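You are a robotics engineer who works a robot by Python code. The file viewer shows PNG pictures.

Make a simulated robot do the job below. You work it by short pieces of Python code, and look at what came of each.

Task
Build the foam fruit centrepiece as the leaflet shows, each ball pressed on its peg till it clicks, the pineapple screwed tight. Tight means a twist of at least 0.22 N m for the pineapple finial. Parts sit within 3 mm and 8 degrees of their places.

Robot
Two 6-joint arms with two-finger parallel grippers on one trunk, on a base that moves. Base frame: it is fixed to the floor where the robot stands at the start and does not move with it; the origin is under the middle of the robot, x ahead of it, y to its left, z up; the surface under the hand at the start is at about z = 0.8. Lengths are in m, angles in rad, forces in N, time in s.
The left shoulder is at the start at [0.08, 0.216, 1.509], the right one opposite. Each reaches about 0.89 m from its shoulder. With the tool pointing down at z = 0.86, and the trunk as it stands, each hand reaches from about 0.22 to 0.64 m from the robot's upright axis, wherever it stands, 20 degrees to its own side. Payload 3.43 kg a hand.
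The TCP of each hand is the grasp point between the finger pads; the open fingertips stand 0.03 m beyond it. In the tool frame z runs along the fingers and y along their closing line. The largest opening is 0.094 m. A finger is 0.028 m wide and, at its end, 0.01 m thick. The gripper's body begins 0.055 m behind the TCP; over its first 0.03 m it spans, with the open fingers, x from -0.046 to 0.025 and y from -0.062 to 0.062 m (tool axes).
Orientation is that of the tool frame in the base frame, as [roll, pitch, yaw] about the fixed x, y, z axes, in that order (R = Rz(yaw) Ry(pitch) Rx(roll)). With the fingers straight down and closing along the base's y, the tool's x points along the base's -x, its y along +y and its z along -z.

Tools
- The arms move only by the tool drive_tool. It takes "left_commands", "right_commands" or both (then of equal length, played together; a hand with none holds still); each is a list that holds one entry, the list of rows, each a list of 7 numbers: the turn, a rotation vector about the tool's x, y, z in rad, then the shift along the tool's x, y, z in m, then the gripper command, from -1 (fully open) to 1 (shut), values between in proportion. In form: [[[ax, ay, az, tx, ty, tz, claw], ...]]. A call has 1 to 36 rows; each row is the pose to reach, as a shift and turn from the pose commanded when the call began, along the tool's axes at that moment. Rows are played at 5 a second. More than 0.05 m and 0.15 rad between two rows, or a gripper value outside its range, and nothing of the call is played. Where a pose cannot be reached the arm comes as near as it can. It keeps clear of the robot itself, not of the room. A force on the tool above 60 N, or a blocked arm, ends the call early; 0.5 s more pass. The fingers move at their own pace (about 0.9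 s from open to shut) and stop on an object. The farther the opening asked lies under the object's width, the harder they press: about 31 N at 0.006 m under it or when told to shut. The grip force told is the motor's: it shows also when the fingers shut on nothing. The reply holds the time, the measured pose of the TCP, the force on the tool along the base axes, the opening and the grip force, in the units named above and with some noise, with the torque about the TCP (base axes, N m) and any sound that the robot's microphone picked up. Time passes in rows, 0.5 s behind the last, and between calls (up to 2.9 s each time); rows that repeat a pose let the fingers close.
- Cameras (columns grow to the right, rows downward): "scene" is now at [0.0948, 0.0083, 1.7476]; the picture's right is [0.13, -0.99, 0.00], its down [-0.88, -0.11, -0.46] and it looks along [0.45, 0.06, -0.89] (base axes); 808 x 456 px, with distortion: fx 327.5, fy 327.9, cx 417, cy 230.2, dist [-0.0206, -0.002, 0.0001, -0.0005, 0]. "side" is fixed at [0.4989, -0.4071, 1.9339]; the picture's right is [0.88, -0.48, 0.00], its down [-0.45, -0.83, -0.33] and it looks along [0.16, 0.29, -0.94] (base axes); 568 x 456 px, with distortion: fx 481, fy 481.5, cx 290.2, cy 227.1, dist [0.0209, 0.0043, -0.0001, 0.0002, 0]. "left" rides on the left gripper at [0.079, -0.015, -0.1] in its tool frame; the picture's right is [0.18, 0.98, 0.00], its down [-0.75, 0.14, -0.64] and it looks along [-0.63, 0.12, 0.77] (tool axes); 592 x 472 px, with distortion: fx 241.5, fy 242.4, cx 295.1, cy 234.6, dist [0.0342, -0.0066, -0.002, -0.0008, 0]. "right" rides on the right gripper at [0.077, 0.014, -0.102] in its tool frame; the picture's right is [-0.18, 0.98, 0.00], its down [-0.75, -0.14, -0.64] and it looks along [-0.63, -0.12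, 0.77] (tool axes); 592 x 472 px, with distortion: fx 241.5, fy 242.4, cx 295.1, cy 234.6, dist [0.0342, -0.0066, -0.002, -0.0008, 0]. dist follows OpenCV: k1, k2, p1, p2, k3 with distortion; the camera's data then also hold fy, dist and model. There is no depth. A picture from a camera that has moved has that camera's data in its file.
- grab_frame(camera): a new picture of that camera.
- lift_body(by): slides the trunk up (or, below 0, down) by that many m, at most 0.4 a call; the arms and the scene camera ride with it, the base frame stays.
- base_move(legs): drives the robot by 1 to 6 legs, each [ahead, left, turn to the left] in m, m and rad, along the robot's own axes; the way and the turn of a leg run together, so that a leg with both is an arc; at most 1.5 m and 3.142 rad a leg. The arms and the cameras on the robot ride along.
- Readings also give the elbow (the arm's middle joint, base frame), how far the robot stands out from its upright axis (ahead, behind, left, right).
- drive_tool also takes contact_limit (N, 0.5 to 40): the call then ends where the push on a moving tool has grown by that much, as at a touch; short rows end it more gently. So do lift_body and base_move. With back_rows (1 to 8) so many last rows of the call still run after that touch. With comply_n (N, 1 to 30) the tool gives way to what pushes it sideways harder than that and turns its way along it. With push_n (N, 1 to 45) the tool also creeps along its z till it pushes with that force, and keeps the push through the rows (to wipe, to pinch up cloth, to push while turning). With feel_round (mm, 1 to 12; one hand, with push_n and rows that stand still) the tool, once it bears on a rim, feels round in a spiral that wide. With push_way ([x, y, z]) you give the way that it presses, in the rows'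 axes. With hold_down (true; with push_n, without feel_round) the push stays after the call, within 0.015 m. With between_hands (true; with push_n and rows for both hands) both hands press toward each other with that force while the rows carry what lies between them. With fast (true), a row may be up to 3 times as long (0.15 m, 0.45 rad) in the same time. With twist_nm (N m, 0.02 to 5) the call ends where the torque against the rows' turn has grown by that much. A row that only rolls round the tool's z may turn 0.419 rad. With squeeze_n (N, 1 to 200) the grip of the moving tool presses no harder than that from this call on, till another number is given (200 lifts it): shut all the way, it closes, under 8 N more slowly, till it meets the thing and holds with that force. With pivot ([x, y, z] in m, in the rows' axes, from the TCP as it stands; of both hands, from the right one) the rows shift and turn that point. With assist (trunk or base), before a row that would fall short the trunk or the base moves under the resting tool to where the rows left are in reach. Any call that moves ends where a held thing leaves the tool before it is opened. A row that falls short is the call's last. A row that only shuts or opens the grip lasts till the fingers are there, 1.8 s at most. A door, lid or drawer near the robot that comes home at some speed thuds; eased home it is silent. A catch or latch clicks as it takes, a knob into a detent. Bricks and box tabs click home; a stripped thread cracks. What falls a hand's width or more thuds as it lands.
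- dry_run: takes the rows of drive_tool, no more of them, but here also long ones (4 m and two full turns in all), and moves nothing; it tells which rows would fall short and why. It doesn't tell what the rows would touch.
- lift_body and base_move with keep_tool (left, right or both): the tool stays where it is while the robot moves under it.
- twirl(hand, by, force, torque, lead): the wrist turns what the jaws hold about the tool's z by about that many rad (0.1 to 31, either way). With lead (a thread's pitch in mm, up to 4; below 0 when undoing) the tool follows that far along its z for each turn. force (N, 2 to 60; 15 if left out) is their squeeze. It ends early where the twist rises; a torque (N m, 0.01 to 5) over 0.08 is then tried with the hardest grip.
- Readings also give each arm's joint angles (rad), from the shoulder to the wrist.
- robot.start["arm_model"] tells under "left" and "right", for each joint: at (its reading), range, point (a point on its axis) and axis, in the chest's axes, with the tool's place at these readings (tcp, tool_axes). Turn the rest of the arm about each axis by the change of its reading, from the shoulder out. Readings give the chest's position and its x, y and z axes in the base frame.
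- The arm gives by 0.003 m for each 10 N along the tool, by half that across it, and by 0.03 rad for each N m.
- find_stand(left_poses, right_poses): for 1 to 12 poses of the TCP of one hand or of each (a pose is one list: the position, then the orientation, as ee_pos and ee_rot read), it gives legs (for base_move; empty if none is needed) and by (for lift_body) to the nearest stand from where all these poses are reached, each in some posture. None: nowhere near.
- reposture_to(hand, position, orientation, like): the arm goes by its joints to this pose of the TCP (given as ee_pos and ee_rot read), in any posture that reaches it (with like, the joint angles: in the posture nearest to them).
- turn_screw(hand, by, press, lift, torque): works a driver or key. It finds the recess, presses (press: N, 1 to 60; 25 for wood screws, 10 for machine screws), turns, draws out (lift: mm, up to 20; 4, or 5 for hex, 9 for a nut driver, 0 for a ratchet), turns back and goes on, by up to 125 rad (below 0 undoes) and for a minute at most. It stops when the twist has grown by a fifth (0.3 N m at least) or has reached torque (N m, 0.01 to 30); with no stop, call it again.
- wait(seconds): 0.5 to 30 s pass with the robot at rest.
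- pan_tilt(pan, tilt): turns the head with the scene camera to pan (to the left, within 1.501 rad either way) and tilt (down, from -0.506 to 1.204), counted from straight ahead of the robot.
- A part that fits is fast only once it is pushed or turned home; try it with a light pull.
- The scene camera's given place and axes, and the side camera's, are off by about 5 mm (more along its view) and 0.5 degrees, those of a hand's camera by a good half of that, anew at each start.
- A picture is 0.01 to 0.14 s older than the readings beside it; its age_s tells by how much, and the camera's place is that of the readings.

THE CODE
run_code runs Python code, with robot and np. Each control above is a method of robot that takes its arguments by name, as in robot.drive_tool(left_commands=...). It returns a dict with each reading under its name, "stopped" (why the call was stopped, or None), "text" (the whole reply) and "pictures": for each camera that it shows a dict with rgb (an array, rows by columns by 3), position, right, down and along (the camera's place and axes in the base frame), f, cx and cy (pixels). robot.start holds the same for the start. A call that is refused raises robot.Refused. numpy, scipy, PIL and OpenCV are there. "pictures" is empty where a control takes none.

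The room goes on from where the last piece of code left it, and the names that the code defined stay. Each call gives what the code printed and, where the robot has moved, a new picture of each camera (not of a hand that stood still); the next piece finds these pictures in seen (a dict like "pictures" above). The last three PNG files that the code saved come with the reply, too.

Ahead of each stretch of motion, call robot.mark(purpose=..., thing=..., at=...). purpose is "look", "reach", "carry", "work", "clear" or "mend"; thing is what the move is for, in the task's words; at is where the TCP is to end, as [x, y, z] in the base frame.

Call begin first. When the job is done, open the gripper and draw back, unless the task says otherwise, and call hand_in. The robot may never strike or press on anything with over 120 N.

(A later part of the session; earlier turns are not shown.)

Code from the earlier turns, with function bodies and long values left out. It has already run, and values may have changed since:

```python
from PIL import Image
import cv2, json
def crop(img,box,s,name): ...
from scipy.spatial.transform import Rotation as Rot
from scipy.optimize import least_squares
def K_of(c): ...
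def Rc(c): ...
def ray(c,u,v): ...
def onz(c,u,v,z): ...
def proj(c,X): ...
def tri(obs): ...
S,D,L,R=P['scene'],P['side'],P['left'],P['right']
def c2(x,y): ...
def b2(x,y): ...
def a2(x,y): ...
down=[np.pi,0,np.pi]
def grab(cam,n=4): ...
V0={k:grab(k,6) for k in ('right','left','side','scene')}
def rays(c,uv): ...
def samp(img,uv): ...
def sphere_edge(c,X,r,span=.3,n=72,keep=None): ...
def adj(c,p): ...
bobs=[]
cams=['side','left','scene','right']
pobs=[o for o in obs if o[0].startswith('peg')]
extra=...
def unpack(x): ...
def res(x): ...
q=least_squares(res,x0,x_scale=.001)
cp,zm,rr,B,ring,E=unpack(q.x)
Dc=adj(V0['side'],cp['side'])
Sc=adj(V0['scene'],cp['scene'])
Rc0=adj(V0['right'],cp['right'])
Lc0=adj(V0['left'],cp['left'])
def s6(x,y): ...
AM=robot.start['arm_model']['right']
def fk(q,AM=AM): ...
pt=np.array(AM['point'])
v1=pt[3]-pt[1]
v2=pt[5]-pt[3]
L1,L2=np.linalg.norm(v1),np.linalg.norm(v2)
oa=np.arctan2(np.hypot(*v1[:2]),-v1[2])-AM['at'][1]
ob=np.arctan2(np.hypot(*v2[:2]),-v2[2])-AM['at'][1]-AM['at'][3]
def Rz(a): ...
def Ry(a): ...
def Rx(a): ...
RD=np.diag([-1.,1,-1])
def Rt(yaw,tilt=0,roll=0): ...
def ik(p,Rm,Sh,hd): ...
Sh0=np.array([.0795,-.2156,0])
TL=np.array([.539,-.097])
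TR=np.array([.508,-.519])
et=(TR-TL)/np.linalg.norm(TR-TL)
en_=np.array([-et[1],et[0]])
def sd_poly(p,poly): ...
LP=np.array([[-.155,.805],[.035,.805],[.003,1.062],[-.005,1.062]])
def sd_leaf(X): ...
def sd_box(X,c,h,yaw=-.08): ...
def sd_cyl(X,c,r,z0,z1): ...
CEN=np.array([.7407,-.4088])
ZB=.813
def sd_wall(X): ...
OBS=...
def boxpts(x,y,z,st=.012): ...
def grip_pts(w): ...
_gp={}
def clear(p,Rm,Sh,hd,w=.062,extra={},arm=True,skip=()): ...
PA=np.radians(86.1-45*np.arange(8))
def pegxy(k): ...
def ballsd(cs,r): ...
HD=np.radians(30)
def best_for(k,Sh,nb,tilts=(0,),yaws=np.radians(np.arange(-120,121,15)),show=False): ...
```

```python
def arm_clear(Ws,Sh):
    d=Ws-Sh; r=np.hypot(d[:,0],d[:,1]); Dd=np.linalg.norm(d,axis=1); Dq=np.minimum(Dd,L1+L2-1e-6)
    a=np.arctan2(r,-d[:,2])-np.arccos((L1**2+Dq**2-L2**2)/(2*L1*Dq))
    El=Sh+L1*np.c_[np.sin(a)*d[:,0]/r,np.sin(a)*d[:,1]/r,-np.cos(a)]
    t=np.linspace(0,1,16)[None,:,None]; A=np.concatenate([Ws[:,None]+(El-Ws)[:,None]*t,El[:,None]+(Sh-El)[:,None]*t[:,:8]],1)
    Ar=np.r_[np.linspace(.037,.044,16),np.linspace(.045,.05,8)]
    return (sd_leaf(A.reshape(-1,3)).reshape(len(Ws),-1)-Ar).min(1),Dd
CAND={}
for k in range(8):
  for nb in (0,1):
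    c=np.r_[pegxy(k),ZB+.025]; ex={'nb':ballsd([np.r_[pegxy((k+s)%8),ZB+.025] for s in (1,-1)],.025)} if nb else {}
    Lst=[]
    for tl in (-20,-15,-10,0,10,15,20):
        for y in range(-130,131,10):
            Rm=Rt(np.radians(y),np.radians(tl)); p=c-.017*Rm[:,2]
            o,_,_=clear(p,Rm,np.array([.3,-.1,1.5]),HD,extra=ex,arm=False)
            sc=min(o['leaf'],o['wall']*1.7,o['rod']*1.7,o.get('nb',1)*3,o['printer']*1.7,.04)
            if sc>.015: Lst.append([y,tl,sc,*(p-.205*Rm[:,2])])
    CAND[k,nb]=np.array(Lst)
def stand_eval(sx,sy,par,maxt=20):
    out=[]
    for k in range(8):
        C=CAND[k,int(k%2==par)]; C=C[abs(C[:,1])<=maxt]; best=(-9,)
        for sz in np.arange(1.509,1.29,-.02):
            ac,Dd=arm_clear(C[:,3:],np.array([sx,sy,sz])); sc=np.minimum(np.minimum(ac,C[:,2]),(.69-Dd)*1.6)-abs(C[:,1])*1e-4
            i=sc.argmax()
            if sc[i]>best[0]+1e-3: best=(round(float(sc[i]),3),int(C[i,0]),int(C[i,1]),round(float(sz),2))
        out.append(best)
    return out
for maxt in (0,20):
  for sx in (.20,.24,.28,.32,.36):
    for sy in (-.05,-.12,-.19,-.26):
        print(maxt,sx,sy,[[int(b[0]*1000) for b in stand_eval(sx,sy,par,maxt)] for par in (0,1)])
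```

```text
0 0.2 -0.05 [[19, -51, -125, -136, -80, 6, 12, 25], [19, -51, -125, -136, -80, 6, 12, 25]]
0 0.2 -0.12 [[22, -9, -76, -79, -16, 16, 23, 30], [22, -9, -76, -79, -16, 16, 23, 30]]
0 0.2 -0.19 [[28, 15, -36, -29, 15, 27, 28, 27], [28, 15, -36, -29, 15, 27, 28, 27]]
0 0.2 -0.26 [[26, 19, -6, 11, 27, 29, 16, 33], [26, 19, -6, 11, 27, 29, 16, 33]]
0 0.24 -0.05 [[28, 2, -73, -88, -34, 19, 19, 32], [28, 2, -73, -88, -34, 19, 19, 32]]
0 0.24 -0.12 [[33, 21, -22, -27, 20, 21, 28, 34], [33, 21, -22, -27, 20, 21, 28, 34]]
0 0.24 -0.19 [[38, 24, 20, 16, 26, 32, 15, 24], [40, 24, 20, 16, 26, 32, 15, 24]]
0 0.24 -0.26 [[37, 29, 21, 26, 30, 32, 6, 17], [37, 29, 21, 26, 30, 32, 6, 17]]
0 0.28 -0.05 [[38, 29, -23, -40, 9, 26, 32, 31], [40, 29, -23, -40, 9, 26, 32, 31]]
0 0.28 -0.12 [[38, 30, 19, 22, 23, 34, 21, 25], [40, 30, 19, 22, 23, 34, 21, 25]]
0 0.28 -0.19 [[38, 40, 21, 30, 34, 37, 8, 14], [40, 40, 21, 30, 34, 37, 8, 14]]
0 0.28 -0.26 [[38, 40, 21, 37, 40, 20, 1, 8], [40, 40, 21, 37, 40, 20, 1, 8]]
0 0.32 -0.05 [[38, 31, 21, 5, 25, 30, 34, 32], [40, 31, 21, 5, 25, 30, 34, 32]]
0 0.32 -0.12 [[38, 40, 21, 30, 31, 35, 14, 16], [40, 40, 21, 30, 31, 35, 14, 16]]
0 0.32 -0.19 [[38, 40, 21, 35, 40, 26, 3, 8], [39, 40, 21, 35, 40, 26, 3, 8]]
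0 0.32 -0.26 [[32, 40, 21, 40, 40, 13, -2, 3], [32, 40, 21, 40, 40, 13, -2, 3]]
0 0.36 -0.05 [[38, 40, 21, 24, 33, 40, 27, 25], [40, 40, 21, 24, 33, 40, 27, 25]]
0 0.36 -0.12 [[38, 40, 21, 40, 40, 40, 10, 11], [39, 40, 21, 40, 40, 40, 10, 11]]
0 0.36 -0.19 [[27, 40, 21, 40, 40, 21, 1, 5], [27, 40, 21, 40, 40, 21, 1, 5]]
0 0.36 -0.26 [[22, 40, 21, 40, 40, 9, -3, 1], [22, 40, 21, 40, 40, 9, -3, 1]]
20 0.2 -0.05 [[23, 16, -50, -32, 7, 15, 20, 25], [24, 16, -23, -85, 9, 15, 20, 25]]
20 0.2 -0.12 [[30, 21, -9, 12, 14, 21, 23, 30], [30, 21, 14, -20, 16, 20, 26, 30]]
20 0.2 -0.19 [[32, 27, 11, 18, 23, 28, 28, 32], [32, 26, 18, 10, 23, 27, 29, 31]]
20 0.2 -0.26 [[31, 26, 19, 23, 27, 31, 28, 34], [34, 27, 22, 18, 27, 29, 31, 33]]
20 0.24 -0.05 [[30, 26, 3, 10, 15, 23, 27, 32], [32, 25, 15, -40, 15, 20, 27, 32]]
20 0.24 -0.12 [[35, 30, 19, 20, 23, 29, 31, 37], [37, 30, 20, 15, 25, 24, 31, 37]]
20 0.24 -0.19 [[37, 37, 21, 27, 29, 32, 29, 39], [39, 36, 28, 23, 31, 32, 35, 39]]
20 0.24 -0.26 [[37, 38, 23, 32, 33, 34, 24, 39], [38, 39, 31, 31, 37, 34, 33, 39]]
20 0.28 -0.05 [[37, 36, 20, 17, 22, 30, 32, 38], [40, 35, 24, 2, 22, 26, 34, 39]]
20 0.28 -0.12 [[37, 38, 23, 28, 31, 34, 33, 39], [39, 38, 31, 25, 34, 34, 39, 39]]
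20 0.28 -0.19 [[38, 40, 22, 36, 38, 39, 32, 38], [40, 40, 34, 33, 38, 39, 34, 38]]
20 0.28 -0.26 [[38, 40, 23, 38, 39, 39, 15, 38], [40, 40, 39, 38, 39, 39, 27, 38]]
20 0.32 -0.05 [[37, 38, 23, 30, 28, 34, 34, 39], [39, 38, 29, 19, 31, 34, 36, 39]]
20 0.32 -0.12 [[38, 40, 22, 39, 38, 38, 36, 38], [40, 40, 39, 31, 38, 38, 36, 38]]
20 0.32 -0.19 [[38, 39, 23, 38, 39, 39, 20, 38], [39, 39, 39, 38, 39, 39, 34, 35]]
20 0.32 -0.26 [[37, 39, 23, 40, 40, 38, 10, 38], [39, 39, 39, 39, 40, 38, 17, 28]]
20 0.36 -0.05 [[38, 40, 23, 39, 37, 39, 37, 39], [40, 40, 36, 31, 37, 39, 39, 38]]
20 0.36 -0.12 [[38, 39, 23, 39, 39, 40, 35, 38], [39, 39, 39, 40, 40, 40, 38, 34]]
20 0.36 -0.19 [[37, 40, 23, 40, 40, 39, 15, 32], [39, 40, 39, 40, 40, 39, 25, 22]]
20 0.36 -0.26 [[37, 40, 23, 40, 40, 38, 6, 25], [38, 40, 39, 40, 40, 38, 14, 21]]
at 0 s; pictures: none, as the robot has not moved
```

```python
for hand in ('right','left'):
  for p in ([.8,-.1,.87],[.9,-.1,.87],[.95,-.1,.87],[1.0,-.1,.87],[1.05,-.1,.87],[1.1,-.1,.87],[1.2,-.1,.87]):
    try:
        r=robot.find_stand(**{hand+'_poses':[p+down]}); print(hand,p,r['text'].replace('\n',' '))
    except Exception as e: print(e)
for s in ((.33,-.06),(.34,-.07),(.35,-.07),(.35,-.05)): print(s,stand_eval(*s,1,0))
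```

```text
right [0.8, -0.1, 0.87] legs: [[0.225, 0.15, 0.0]] by: -0.2
right [0.9, -0.1, 0.87] legs: [[0.15, -0.075, 0.0], [0.0, 0.0, 1.047]] by: -0.2
right [0.95, -0.1, 0.87] legs: [[0.15, -0.15, 0.0], [0.0, 0.0, 1.047]] by: -0.3
right [1.0, -0.1, 0.87] legs: None by: None
right [1.05, -0.1, 0.87] legs: None by: None
right [1.1, -0.1, 0.87] legs: None by: None
right [1.2, -0.1, 0.87] legs: None by: None
left [0.8, -0.1, 0.87] legs: [[0.15, -0.15, 0.0], [0.0, 0.0, -0.524]] by: -0.2
left [0.9, -0.1, 0.87] legs: [[0.15, -0.075, 0.0], [0.0, 0.0, -1.047]] by: -0.2
left [0.95, -0.1, 0.87] legs: [[0.15, 0.0, 0.0], [0.0, 0.0, -1.047]] by: -0.3
left [1.0, -0.1, 0.87] legs: None by: None
left [1.05, -0.1, 0.87] legs: None by: None
left [1.1, -0.1, 0.87] legs: None by: None
left [1.2, -0.1, 0.87] legs: None by: None
(0.33, -0.06) [(0.039, -130, 0, 1.51), (0.038, -60, 0, 1.41), (0.021, -90, 0, 1.35), (0.023, -120, 0, 1.31), (0.031, -130, 0, 1.37), (0.029, -70, 0, 1.47), (0.028, -130, 0, 1.51), (0.027, -130, 0, 1.51)]
(0.34, -0.07) [(0.04, -130, 0, 1.51), (0.04, -60, 0, 1.43), (0.021, -90, 0, 1.37), (0.021, -120, 0, 1.35), (0.035, -130, 0, 1.39), (0.037, -60, 0, 1.47), (0.023, -130, 0, 1.51), (0.023, -130, 0, 1.51)]
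(0.35, -0.07) [(0.04, -130, 0, 1.51), (0.04, -60, 0, 1.45), (0.021, -90, 0, 1.39), (0.032, 30, 0, 1.35), (0.029, -130, 0, 1.41), (0.035, -60, 0, 1.49), (0.022, -130, 0, 1.51), (0.021, -130, 0, 1.51)]
(0.35, -0.05) [(0.04, -130, 0, 1.51), (0.04, -60, 0, 1.43), (0.021, -90, 0, 1.37), (0.026, -120, 0, 1.33), (0.025, -130, 0, 1.37), (0.035, -60, 0, 1.47), (0.028, -130, 0, 1.51), (0.026, -130, 0, 1.51)]
at 0 s; pictures: scene, side
```

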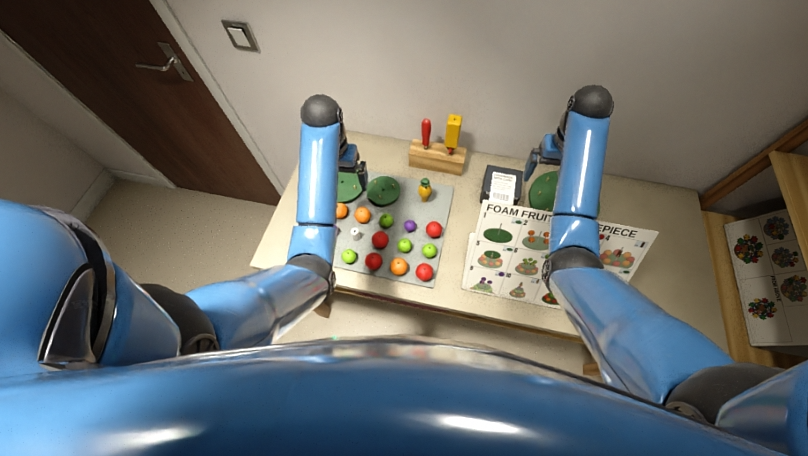

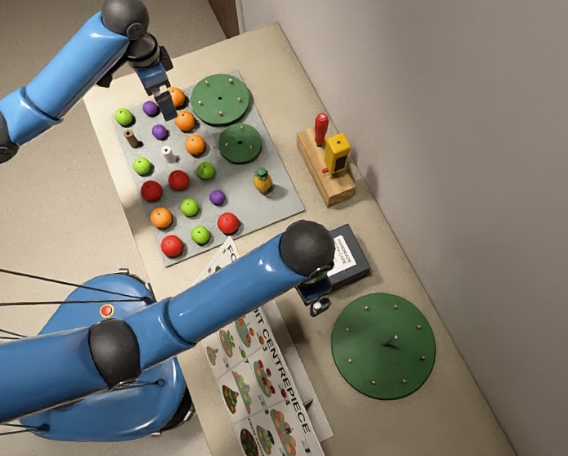

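```python
from scipy.interpolate import CubicSpline, PchipInterpolator
ST=dict(last=robot.start); LOG=[]
def pose_of(r,h='right'): return np.array(r[h+'_ee_pos'],float),Rot.from_euler('xyz',r[h+'_ee_rot']).as_matrix()
def shoulder(r=None):
    r=r or ST['last']; A=np.array(r['chest axes']).T
    return np.array(r['chest position'])+A@Sh0, np.arctan2(A[1,0],A[0,0])
CMD=dict(p=pose_of(robot.start)[0],R=RD.copy(),g=-1.)
def ypr(Rm):
    M=Rm@RD; y=np.arctan2(M[1,0],M[0,0]); t=np.arcsin(M[2,0]); ro=np.arctan2(M[2,1],M[2,2]); return np.array([y,t,ro])
def gcmd(w): return float(np.clip(1-2*w/.094,-1,1))
def path(wps,v=.04,wv=.12,n=None,ease=(1,1),start=None):
    """wps: (xyz, (yaw,tilt,roll), grip). smooth curve through them, eased"""
    p0,R0,g0=start or (CMD['p'],CMD['R'],CMD['g'])
    Q=[np.r_[p0,ypr(R0),g0]]
    for p,a,g in wps: Q.append(np.r_[p,(list(np.atleast_1d(a))+[0,0])[:3],Q[-1][6] if g is None else g])
    Q=np.array(Q)
    if abs(Q[1,3]-Q[0,3])>np.pi+.6: Q[0,3]+=2*np.pi*np.sign(Q[1,3]-Q[0,3])
    seg=np.maximum(np.linalg.norm(np.diff(Q[:,:3],axis=0),axis=1),1e-4); seg=np.maximum(seg,np.linalg.norm(np.diff(Q[:,3:6],axis=0),axis=1)*.1)
    s=np.r_[0,np.cumsum(seg)]; f=PchipInterpolator(s,Q); ss=np.linspace(0,s[-1],400); QQ=f(ss)
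    c=np.maximum(np.linalg.norm(np.diff(QQ[:,:3],axis=0),axis=1)/v,np.linalg.norm(np.diff(QQ[:,3:6],axis=0),axis=1)/wv)+1e-9
    c=np.r_[0,np.cumsum(c)]; tot=c[-1]
    for N in range(max(2,n or 2),80):
        w=np.ones(N)
        for i,k in enumerate((.3,.65)):
            if ease[0] and i<N: w[i]=min(w[i],k)
        for i,k in enumerate((.2,.45,.75)):
            if ease[1] and i<N: w[-1-i]=min(w[-1-i],k)
        if tot/w.sum()<=1: break
    u=np.cumsum(w)/w.sum()*tot; QQ=f(np.interp(u,c,ss))
    return [(q_[:3],Rt(*q_[3:6]),float(np.clip(q_[6],-1,1))) for q_ in QQ]
def torows(P_,p0=None,R0=None):
    p0=CMD['p'] if p0 is None else p0; R0=CMD['R'] if R0 is None else R0
    return [[*map(float,Rot.from_matrix(R0.T@Rm).as_rotvec()),*map(float,R0.T@(p-p0)),float(g)] for p,Rm,g in P_]
def check(P_,extra={},skip=(),Sh=None,w=None,quiet=False):
    S_,hd=shoulder(); S_=S_ if Sh is None else Sh; m={}; qs=[];Ds=[]
    for p,Rm,g in P_:
        o,qq,Dd=clear(p,Rm,S_,hd,w=w or max(.0,(1-g)/2*.094),extra=extra,skip=skip); qs.append(qq);Ds.append(Dd)
        for a,b in o.items(): m[a]=min(m.get(a,9),b)
    qs=np.array(qs)
    if not quiet: print(len(P_),'rows; clear',{a:round(float(b),3) for a,b in m.items() if b<.06},'reach %.3f'%max(Ds),'q min',qs.min(0).round(2),'max',qs.max(0).round(2))
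    return m,qs,max(Ds)
def brief(r,h='right'):
    p,Rm=pose_of(r,h)
    print('t',r['clock'],'stop:',r['stopped'],'| p',p,'ypr',np.degrees(ypr(Rm)).round(1),'F',r[h+'_force'],'T',r[h+'_torque'],'open',r[h+'_opening'],r[h+'_grip_force'],'chest z',r['chest position'][2])
    known=('clock','left_','right_','trunk travel','robot x','stands out','chest ','head pan')
    ex=[l for l in r['text'].split('\n') if l and not l.startswith(known)]
    if ex: print('   >>',' | '.join(ex))
def play(P_,**kw):
    r=robot.drive_tool(right_commands=[torows(P_)],**kw); ST['last']=r; LOG.append(r); brief(r)
    if r['stopped'] or kw.get('push_n') or kw.get('comply_n'):
        CMD['p'],CMD['R']=pose_of(r); CMD['g']=P_[-1][2]
    else: CMD['p'],CMD['R'],CMD['g']=np.array(P_[-1][0]),P_[-1][1],P_[-1][2]
    return r
def dry(P_):
    r=robot.dry_run(right_commands=[torows(P_)]); print('dry:',r['text'][:500]); return r
rad_=np.radians
Pa=path([([.60,-.255,1.14],(0,rad_(12)),None),([.51,-.28,1.15],(rad_(-4),rad_(27)),None),([.41,-.32,1.11],(rad_(-8),rad_(32)),None),([.36,-.34,1.055],(rad_(-8),rad_(30)),None)])
check(Pa); dry(Pa)
Rtc=RD.T@Rc(V0['right']); ttc=np.array([.077,.014,-.102])
def camat(p,Rm):
    c=dict(V0['right']); c['position']=p+Rm@ttc; c['right'],c['down'],c['along']=(Rm@Rtc).T; return c
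print(proj(camat(*Pa[-1][:2]),[[.539,-.097,1.061],[.508,-.519,1.061],[.388,-.086,.808],[.357,-.508,.808],[.385,-.46,.85]]))
```

```text
12 rows; clear {'leaf': 0.054} reach 0.558 q min [ 0.06 -0.38  0.    1.45  0.   -1.97 -0.39] max [ 0.55  0.55  0.    2.36  0.2  -1.44 -0.06]
dry: right hand would fall short: row 10, 11, 12 (row 10: the arm would meet the robot's body; short by 0.007 m and 0.0 rad; the last pose is in reach with the trunk moved by -0.1 m; with assist the robot looks for a place from which the rows are in reach)
[[ 606.6737  245.2594]
 [ 194.5615  297.7663]
 [ 615.5683 -155.66  ]
 [ 114.2952   29.9279]
 [ 172.294    69.9504]]
at 0 s; pictures: scene, side
```

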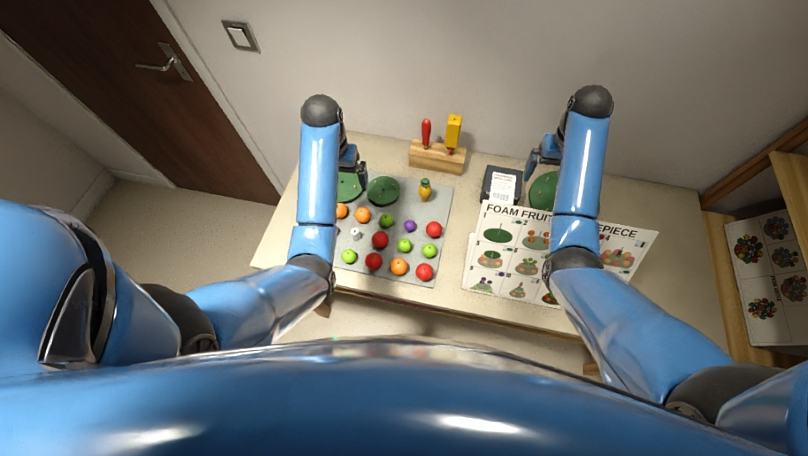

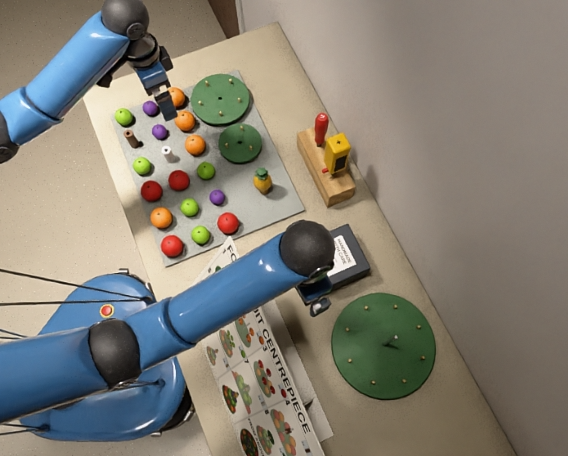

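```python
def drypose(p,Rm):
    r=robot.dry_run(right_commands=[torows([(np.array(p),Rm,-1)])]); return r['text'][:230]
for p,y,t in (([.36,-.36,1.04],-5,22),([.37,-.40,1.04],0,26),([.36,-.28,1.04],-15,25),([.34,-.40,1.02],0,20)):
    print(p,y,t,drypose(p,Rt(rad_(y),rad_(t))), proj(camat(np.array(p),Rt(rad_(y),rad_(t))),[[.508,-.519,1.061],[.388,-.086,.808],[.357,-.508,.808],[.385,-.46,.85],[.43,-.46,.93]]).round().tolist())
cS=np.array([.157,.064,0]); hS=rad_(37)
def torob(p,yaw,tilt=0): return Rz(-hS)@(np.array(p)-cS),Rt(yaw-hS,tilt)
for n in ('a1','o1','a3','l1','l4','l5','p3','a2'):
    for z in (.85,.98):
        p,Rm=torob([*B[n][:2],z],rad_(30)); print(n,z,p.round(3),drypose(p,Rm))
for k in (5,6,7,0):
    p,Rm=torob([*pegxy(k),.856],rad_(-40)); print(k,p.round(3),drypose(p,Rm))
```

```text
[0.36, -0.36, 1.04] -5 22 every row is in reach [[195.0, 329.0], [604.0, -65.0], [146.0, 61.0], [198.0, 98.0], [215.0, 185.0]]
[0.37, -0.4, 1.04] 0 26 every row is in reach [[208.0, 315.0], [657.0, -81.0], [154.0, 4.0], [218.0, 56.0], [236.0, 159.0]]
[0.36, -0.28, 1.04] -15 25 every row is in reach [[180.0, 328.0], [529.0, -114.0], [111.0, 103.0], [155.0, 130.0], [178.0, 205.0]]
[0.34, -0.4, 1.02] 0 20 every row is in reach [[217.0, 353.0], [616.0, 12.0], [186.0, 79.0], [237.0, 120.0], [249.0, 206.0]]
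a1 0.85 [ 0.186 -0.184  0.85 ] every row is in reach
a1 0.98 [ 0.186 -0.184  0.98 ] right hand would fall short: row 1 (row 1: joint 5 at its end (1 is at the shoulder); short by 0.399 m and 0.105 rad; another posture of the arm reaches the last pose; with assist the robot looks for a place from which the rows ar
o1 0.85 [ 0.238 -0.126  0.85 ] every row is in reach
o1 0.98 [ 0.238 -0.126  0.98 ] right hand would fall short: row 1 (row 1: joint 5 at its end (1 is at the shoulder); short by 0.355 m and 0.105 rad; another posture of the arm reaches the last pose; with assist the robot looks for a place from which the rows ar
a3 0.85 [ 0.29  -0.068  0.85 ] every row is in reach
a3 0.98 [ 0.29  -0.068  0.98 ] every row is in reach
l1 0.85 [ 0.239 -0.232  0.85 ] every row is in reach
l1 0.98 [ 0.239 -0.232  0.98 ] right hand would fall short: row 1 (row 1: joint 5 at its end (1 is at the shoulder); short by 0.332 m and 0.105 rad; another posture of the arm reaches the last pose; with assist the robot looks for a place from which the rows ar
l4 0.85 [ 0.342 -0.01   0.85 ] every row is in reach
l4 0.98 [ 0.342 -0.01   0.98 ] every row is in reach
l5 0.85 [0.447 0.105 0.85 ] every row is in reach
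l5 0.98 [0.447 0.105 0.98 ] every row is in reach
p3 0.85 [0.5   0.058 0.85 ] every row is in reach
p3 0.98 [0.5   0.058 0.98 ] every row is in reach
a2 0.85 [ 0.293 -0.28   0.85 ] every row is in reach
a2 0.98 [ 0.293 -0.28   0.98 ] every row is in reach
5 [ 0.094 -0.735  0.856] every row is in reach
6 [ 0.115 -0.671  0.856] every row is in reach
7 [ 0.175 -0.641  0.856] every row is in reach
0 [ 0.239 -0.662  0.856] every row is in reach
at 0 s; pictures: scene, side
```

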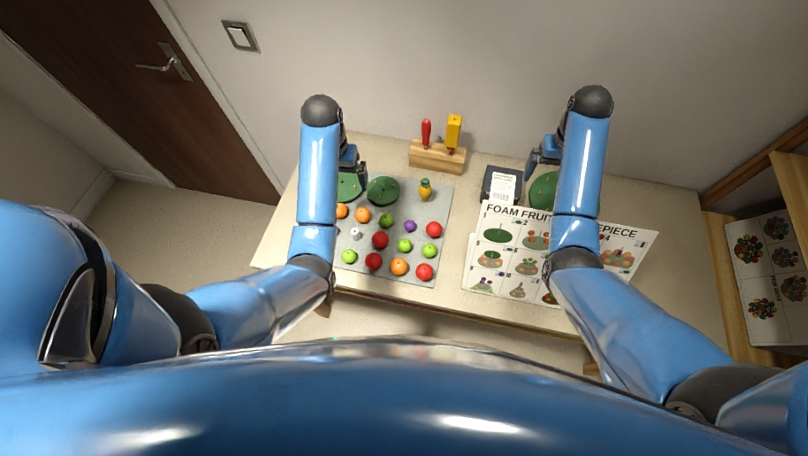

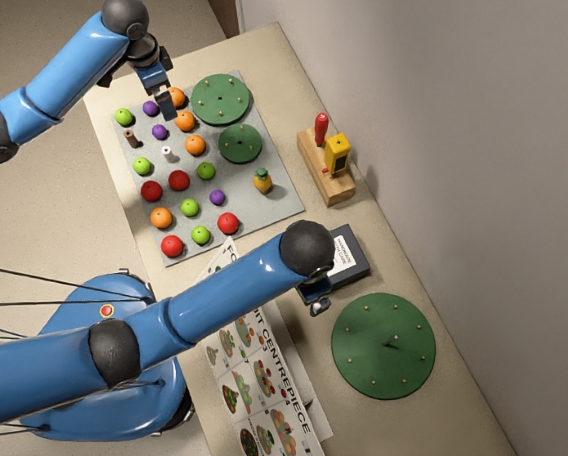

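```python
Pa=path([([.60,-.255,1.14],(0,rad_(12)),None),([.51,-.29,1.145],(rad_(-3),rad_(23)),None),([.41,-.34,1.10],(rad_(-5),rad_(24)),None),([.36,-.36,1.04],(rad_(-5),rad_(22)),None)])
check(Pa); d=dry(Pa)
if 'every row' in d['text']:
    robot.mark(purpose='look',thing='leaflet',at=[.36,-.36,1.04])
    r=play(Pa); print(r['pictures'].keys())
    VL=grab('right',1); VS=grab('scene',1); VD=grab('side',1)
    crop(VL['rgb'][::-1,::-1],(0,100,592,472),2.6,'a.png')
    crop(VS['rgb'],(450,150,690,340),5,'b.png')
```

```text
13 rows; clear {'leaf': 0.05} reach 0.559 q min [ 0.06 -0.28  0.    1.45  0.   -1.97 -0.47] max [ 0.59  0.55  0.    2.29  0.18 -1.6  -0.06]
dry: every row is in reach
t 3.1 stop: None | p [ 0.361  -0.3613  1.0402] ypr [-4.8 21.9 -0.3] F [-0.1, 0.8, 0.5] T [-0.05, 0.0, 0.01] open 0.094 0.0 chest z 1.5084
   >> right joints allow a turn about the tool's z of: [3.491, -2.443]
dict_keys([])
at 3 s; pictures: scene, right, side, a.png, b.png
```

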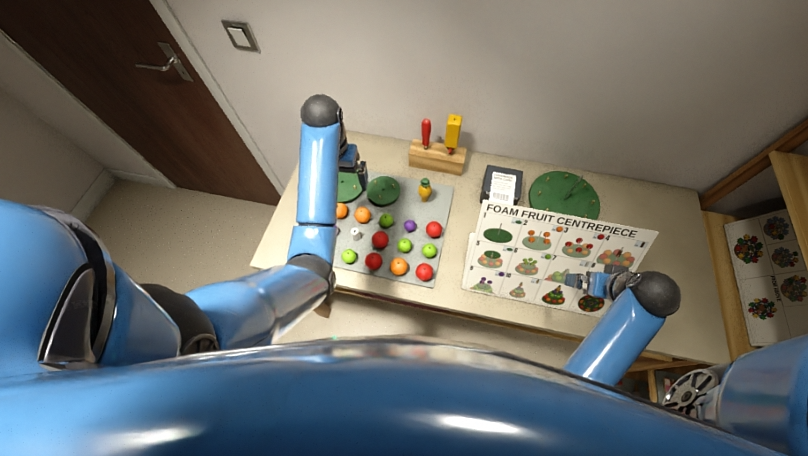

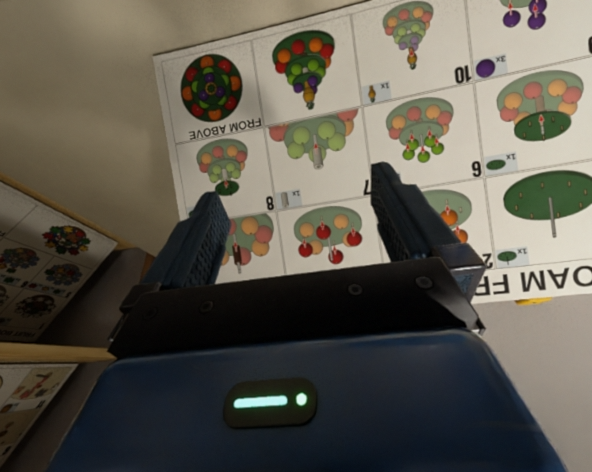

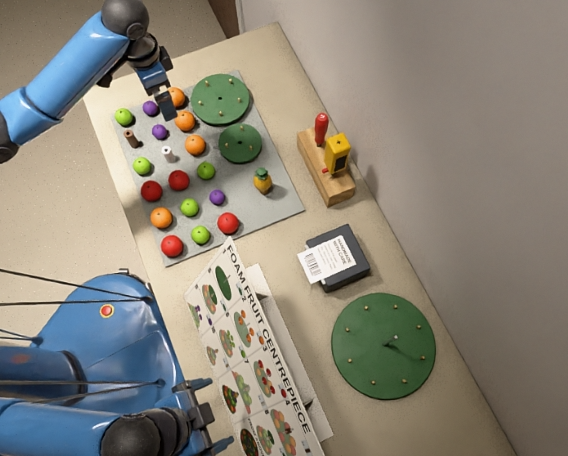

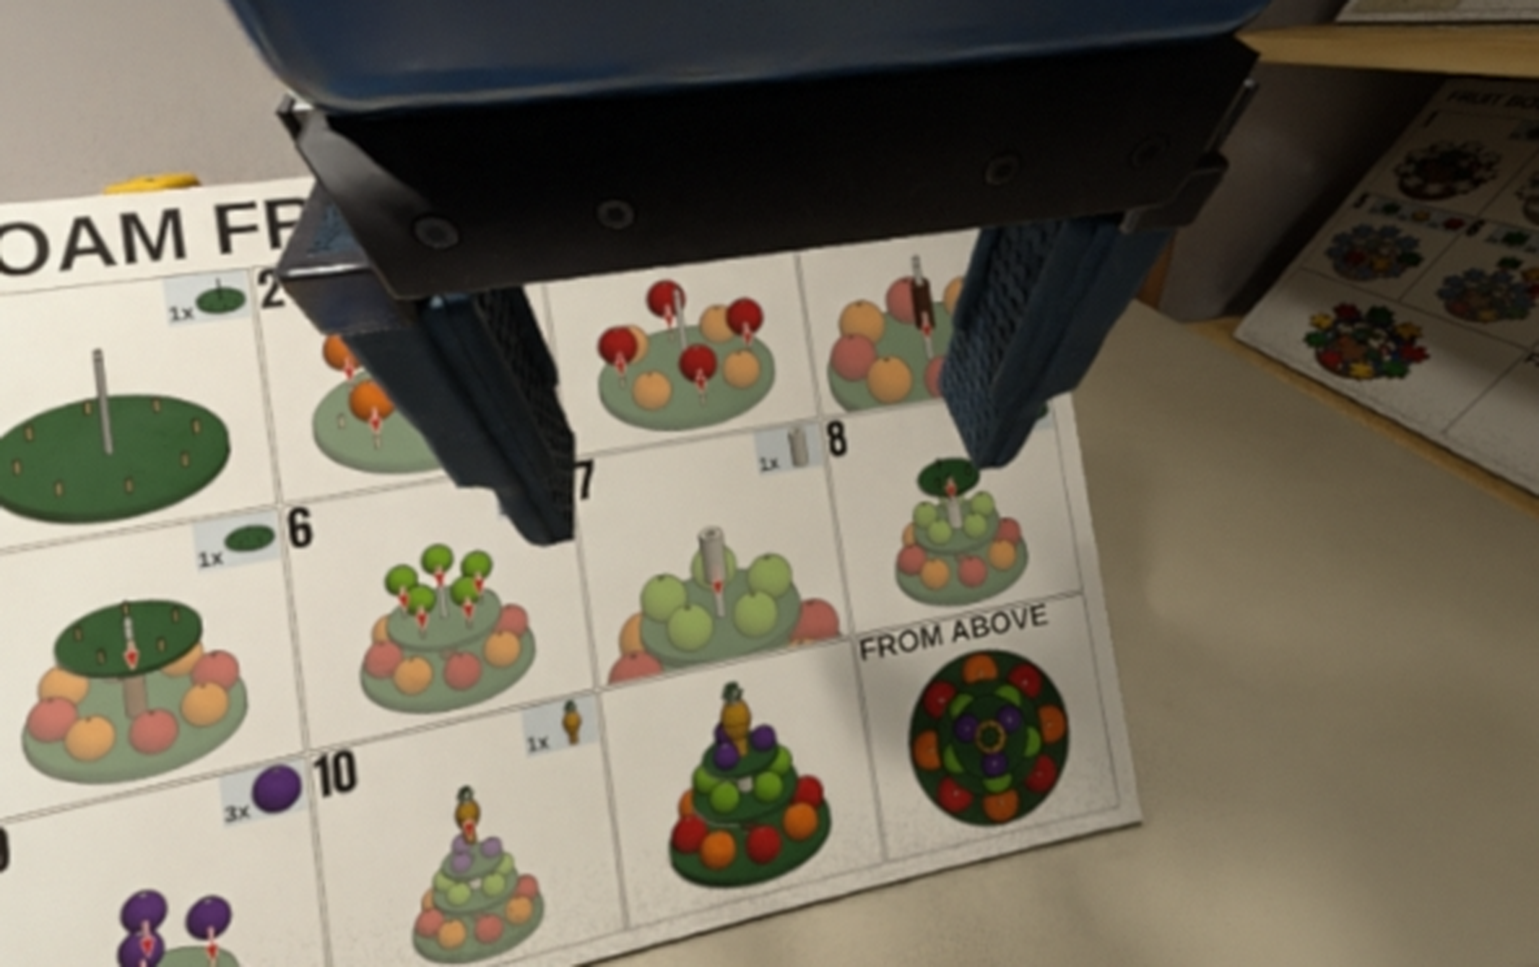

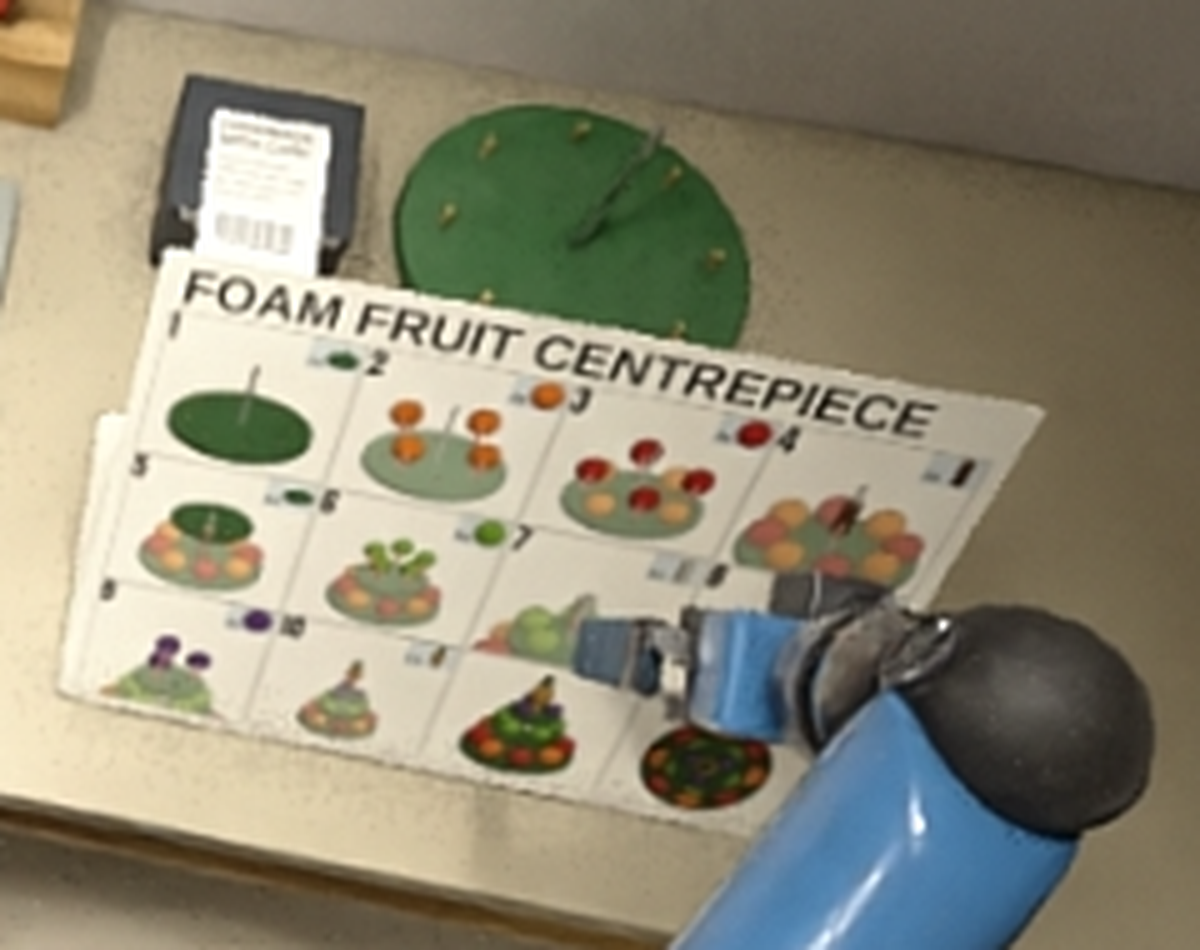

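```python
cb=np.array([.388,-.086,.808]); ex_=np.r_[et,0]; up_=np.array([.539,-.097,1.061])-cb; up_-=ex_*(up_@ex_); up_/=np.linalg.norm(up_)
def rect(c,u0,u1,v0,v1,s):
    uu,vv=np.meshgrid(np.arange(u0,u1,1/s),np.arange(v1,v0,-1/s)); X=cb+uu[...,None]*ex_+vv[...,None]*up_
    uv=proj(c,X.reshape(-1,3)).reshape(*uu.shape,2).astype(np.float32)
    im=cv2.remap(c['rgb'],uv[...,0],uv[...,1],cv2.INTER_CUBIC); return (255*(im/255.)**.65).astype(np.uint8)
Image.fromarray(rect(VL,.20,.43,-.01,.11,6000)).save('a.png')
Image.fromarray(rect(VL,.0,.33,.07,.27,4200)).save('b.png')
c=VL; p,Rm=CMD['p'],CMD['R']; print(c['position']-(p+Rm@ttc), Rot.from_matrix((Rm@Rtc).T@Rc(c)).as_rotvec())
print(r['text'])
print('rod top',tri([(adj(VD,cp['side']),320+607/8-.5,280+457/8-.5),(adj(VS,cp['scene']),450+660/5-.5,150+131/5-.5)]))
```

```text
[0.0001 0.     0.0005] [ 0.0016 -0.0007 -0.0012]
clock: 3.1
left_ee_pos: [0.5485, 0.256, 1.08]
left_ee_rot: [-3.141, 0.0, 3.141]
left_force: [0.3, -0.2, 0.6]
left_torque: [0.04, 0.0, 0.02]
left_opening: 0.0939
left_grip_force: 0.0
left_joint angles: [0.089, 0.372, 0.0, 1.635, 0.0, -2.009, -0.089]
left_elbow: [0.25, 0.2288, 1.1839]
right_ee_pos: [0.361, -0.3613, 1.0402]
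right_ee_rot: [-3.136, 0.383, 3.058]
right_force: [-0.1, 0.8, 0.5]
right_torque: [-0.05, 0.0, 0.01]
right_opening: 0.094
right_grip_force: 0.0
right_joint angles: [0.59, -0.274, 0.0, 2.22, 0.178, -1.604, -0.469]
right_elbow: [0.0257, -0.1794, 1.1477]
right joints allow a turn about the tool's z of: [3.491, -2.443]
trunk travel left (down, up): [-0.84, 0.0]
robot x, y, heading: [-0.001, 0.0006, 0.002]
stands out: [0.594, 0.332, 0.319, 0.423]
chest position: [0.0006, -0.0003, 1.5084]
chest axes: [[1.0, 0.0, -0.0002], [0.0, 1.0, 0.0], [0.0002, 0.0, 1.0]]
head pan, tilt: [0.129, 1.098]
rod top (array([ 0.7417, -0.4091,  0.9429]), [array([-0. ,  0.2]), array([-0.1, -0.1])])
at 3 s; pictures: a.png, b.png
```

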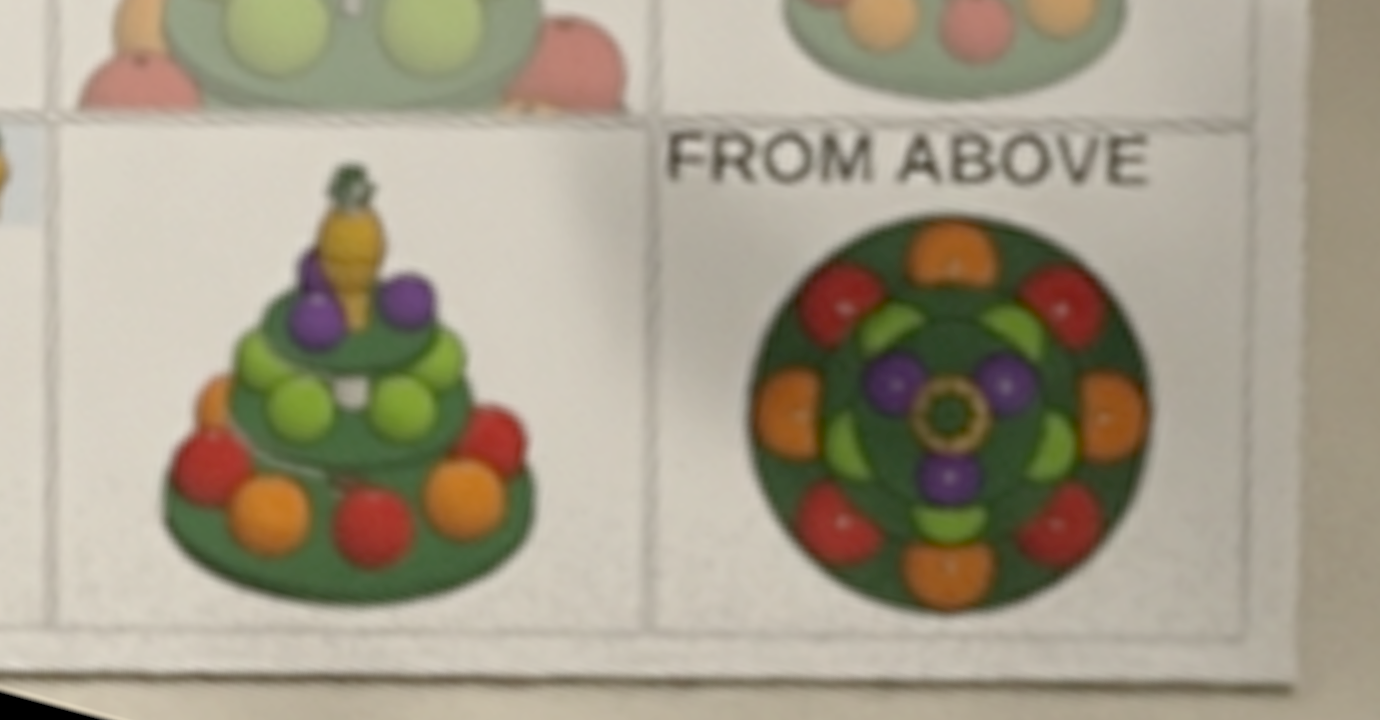

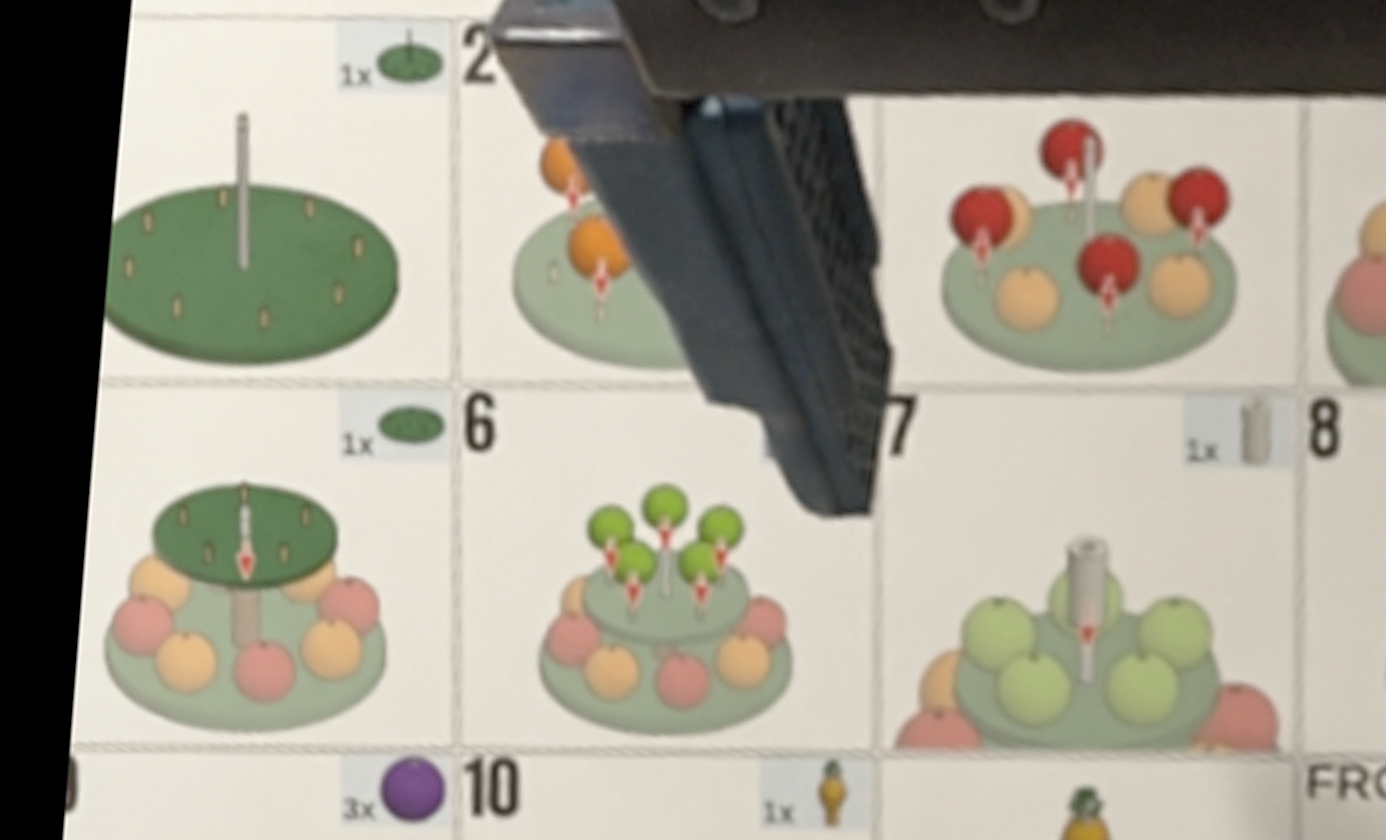

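```python
p1,R1=torob([B['o1'][0]+.01,B['o1'][1]+.008,.95],rad_(40))
Pb=path([([.315,-.23,1.0],(0,rad_(9)),None),(p1,(rad_(3),0),gcmd(.07))])
check(Pb); d=dry(Pb)
th=hS; V=np.array([[np.sin(th),-(1-np.cos(th))],[1-np.cos(th),np.sin(th)]])/th; al=np.linalg.solve(V,[.158,.064]); print(al)
if 'every row' in d['text']:
    robot.mark(purpose='reach',thing='orange ball',at=[B['o1'][0],B['o1'][1],.95])
    r=play(Pb)
    r=robot.base_move(legs=[[float(al[0]),float(al[1]),float(th)]]); ST['last']=r; print(r['text']); print(shoulder())
```

```text
10 rows; clear {} reach 0.403 q min [-0.49 -0.46  0.    2.11 -0.01 -1.66 -0.45] max [ 0.56 -0.29  0.    2.25  0.16 -1.61  0.43]
dry: every row is in reach
[0.1731 0.0107]
t 6.0 stop: None | p [ 0.2519 -0.1275  0.9497] ypr [3.  0.2 0. ] F [-0.4, 0.0, 0.8] T [-0.03, -0.02, -0.03] open 0.0751 0.2 chest z 1.5084
   >> right joints allow a turn about the tool's z of: [2.443, -3.316]
clock: 8.7
left_ee_pos: [0.4404, 0.5998, 1.0796]
left_ee_rot: [-3.14, -0.002, -2.494]
left_force: [-0.3, 0.1, -0.9]
left_torque: [0.02, -0.03, -0.01]
left_opening: 0.0939
left_grip_force: 0.0
left_joint angles: [0.089, 0.372, 0.0, 1.635, 0.0, -2.009, -0.089]
left_elbow: [0.2159, 0.3969, 1.185]
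right_ee_pos: [0.4354, 0.115, 0.9495]
right_ee_rot: [3.141, 0.002, -2.443]
right_force: [0.4, 0.7, -0.5]
right_torque: [0.01, 0.02, -0.02]
right_opening: 0.0697
right_grip_force: 0.1
right_joint angles: [-0.482, -0.459, 0.0, 2.108, 0.0, -1.646, 0.431]
right_elbow: [0.2986, -0.1746, 1.1668]
trunk travel left (down, up): [-0.84, 0.0]
robot x, y, heading: [0.1604, 0.0655, 0.645]
stands out: [0.595, 0.368, 0.381, 0.376]
chest position: [0.1587, 0.0648, 1.5084]
chest axes: [[0.7976, 0.6031, -0.0008], [-0.6031, 0.7976, -0.0002], [0.0005, 0.0006, 1.0]]
head pan, tilt: [0.129, 1.098]
(array([ 0.3521, -0.0592,  1.5084]), np.float64(0.6474213239252051))
at 9 s; pictures: scene, right, left, side
```

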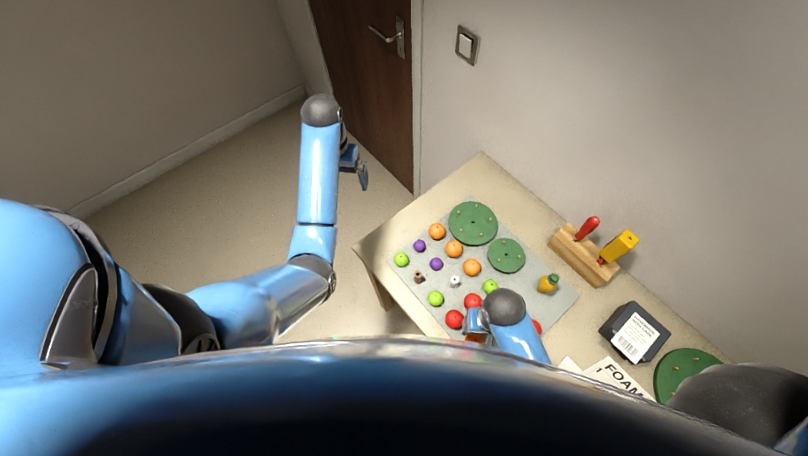

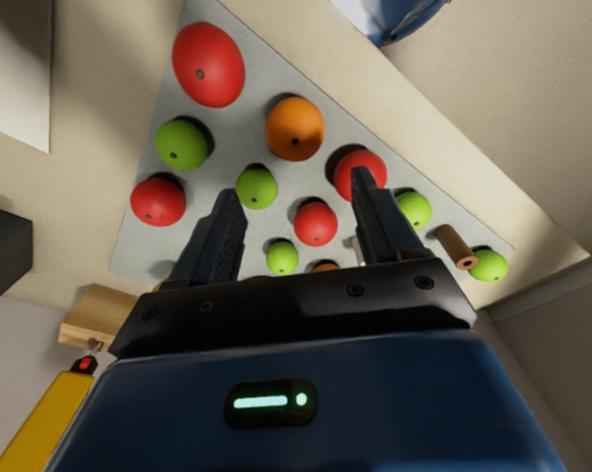

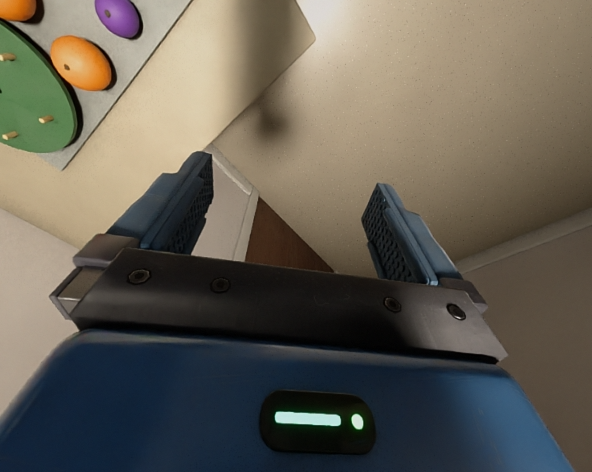

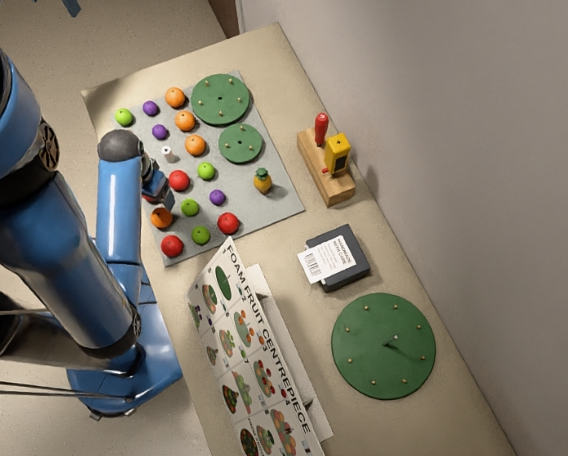

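```python
def toolpose(c):
    Rm=Rc(c)@Rtc.T; U,_,Vt=np.linalg.svd(Rm); Rm=U@Vt; return np.array(c['position'])-Rm@ttc,Rm
def sync(c=None):
    c=c or grab('right',1); CMD['p'],CMD['R']=toolpose(c); return c
V1=sync(); print(CMD['p'],np.degrees(ypr(CMD['R'])),pose_of(ST['last'])[0])
RAD=dict(o=.025,a=.025,l=.021,p=.018)
VIEWS=dict(side=('side',V0['side']),left=('left',V0['left']),scene=('scene',V0['scene']),right=('right',V0['right']))
BO=[(n,cn,u,al) for n,cn,u,al in bobs]; PO=list(pobs); EO=list(extra)
def addballs(vn,cam,c,which,minn=45,draw=None):
    VIEWS[vn]=(cam,c); ca=adj(c,cp[cam]); im=c['rgb'].copy(); im=cv2.resize(im,None,fx=2,fy=2,interpolation=cv2.INTER_CUBIC)
    for n in which:
        u=proj(ca,B[n])[0]
        if not(5<u[0]<c['rgb'].shape[1]-5 and 5<u[1]<c['rgb'].shape[0]-5): continue
        try: d,al,ni,pts=sphere_edge(ca,B[n],RAD[n[0]],span=.3)
        except Exception as e: continue
        uc=proj(ca,ca['position']+d)[0]; re=np.sin(al)*np.linalg.norm(B[n]-ca['position'])
        good=ni>=minn and abs(re/RAD[n[0]]-1)<.06
        print(n,(uc-u).round(2),'r %.4f'%re,ni,'' if good else 'skip')
        if good: BO.append((n,vn,uc,al))
        for p_ in pts: cv2.circle(im,tuple(np.round(p_*2+.5).astype(int)),1,(255,255,255),-1)
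    if draw: Image.fromarray(im).save(draw)
addballs('r1','right',V1,['o1','a1','l1','l2','a2','a4','l3','a3','l4'],draw='a.png')
VS1=grab('scene',1); addballs('s1','scene',VS1,['o2','o3','o4','l5','p2','p3','l4','a3'])
addballs('l1','left',seen['left'] if 'left' in seen else grab('left',1),['o4','p3'])
def res(x):
    cp_,zm_,rr_,B_,ring_,E_=unpack(x); C={v:adj(c,cp_[cam]) for v,(cam,c) in VIEWS.items()}; r=[]
    for n,cn,u,al in BO:
        r+=list((proj(C[cn],B_[n])[0]-u)/.2); r.append((np.arcsin(rr_[n[0]]/np.linalg.norm(B_[n]-C[cn]['position']))-al)*C[cn]['f']/.3)
    for n,cn,u in PO:
        a=ring_[4]-int(n[3:])*np.pi/4; X=[ring_[0]+ring_[3]*np.cos(a),ring_[1]+ring_[3]*np.sin(a),ring_[2]]
        r+=list((proj(C[cn],X)[0]-u)/.3)
    for n,cn,u in EO: r+=list((proj(C[cn],E_[n])[0]-u)/.4)
    for c in cams:
        s=1 if c in('side','scene') else .55
        r+=list(cp_[c][:3]/(np.array([.003,.003,.006])*s)); r+=list(cp_[c][3:]/(.005*s))
    return np.array(r)
def solve():
    global q,cp,zm,rr,B,ring,E,CEN,PA
    q=least_squares(res,q.x,x_scale=.001,loss='soft_l1'); cp,zm,rr,B,ring,E=unpack(q.x)
    CEN=ring[:2].copy(); PA=ring[4]-np.pi/4*np.arange(8)
    print('rms',np.sqrt(np.mean(q.fun**2)).round(2),'right',cp['right'],'zm %.4f'%zm,{k:round(float(v),4) for k,v in rr.items()},'ring',ring)
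solve(); print(cp,E,B['o1'],sep='\n')
```

```text
[0.4342 0.115  0.9491] [39.8552  0.0668  0.0278] [0.4354 0.115  0.9495]
o1 [0.5  1.51] r 0.0252 72 
a1 [2.37 2.74] r 0.0252 72 
l1 [1.9  0.87] r 0.0213 71 
l2 [1.01 0.77] r 0.0210 68 
a2 [ 2.01 -0.27] r 0.0251 63 
a4 [ 0.04 -0.01] r 0.0250 67 
l3 [0.46 0.11] r 0.0208 57 
a3 [-0.42  0.56] r 0.0251 57 
l4 [-2.15  1.03] r 0.0217 41 skip
o2 [ 0.58 -0.58] r 0.0251 71 
o3 [ 0.48 -0.65] r 0.0255 71 
o4 [ 0.61 -0.65] r 0.0251 72 
l5 [ 0.42 -0.71] r 0.0207 72 
p2 [ 0.73 -0.47] r 0.0175 72 
p3 [ 0.83 -0.5 ] r 0.0172 72 
l4 [ 0.73 -0.62] r 0.0205 70 
a3 [ 0.36 -0.66] r 0.0242 72 
o4 [-3.06  1.86] r 0.0257 72 
p3 [-3.72  1.79] r 0.0182 47 
rms 0.7 right [-0.0004 -0.0001  0.0001  0.0001 -0.0001  0.0006] zm 0.8026 {'o': 0.0252, 'a': 0.0252, 'l': 0.0211, 'p': 0.0179} ring [ 0.7415 -0.4081  0.8291  0.0876  1.5009]
{'side': array([-0.0011, -0.0021,  0.004 ,  0.0004,  0.004 ,  0.0016]), 'left': array([ 0.0004,  0.0012,  0.0085, -0.003 , -0.0002,  0.0042]), 'scene': array([-0.0002, -0.0003, -0.0012, -0.0096, -0.0012, -0.0023]), 'right': array([-0.0004, -0.0001,  0.0001,  0.0001, -0.0001,  0.0006])}
{'mh': array([0.7023, 0.347 , 0.8257]), 'th': array([0.689 , 0.2024, 0.8257]), 'wt': array([0.5117, 0.2581, 0.8518]), 'bt': array([0.4473, 0.3411, 0.8623])}
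[0.4259 0.1091 0.8278]
at 9 s; pictures: a.png
```

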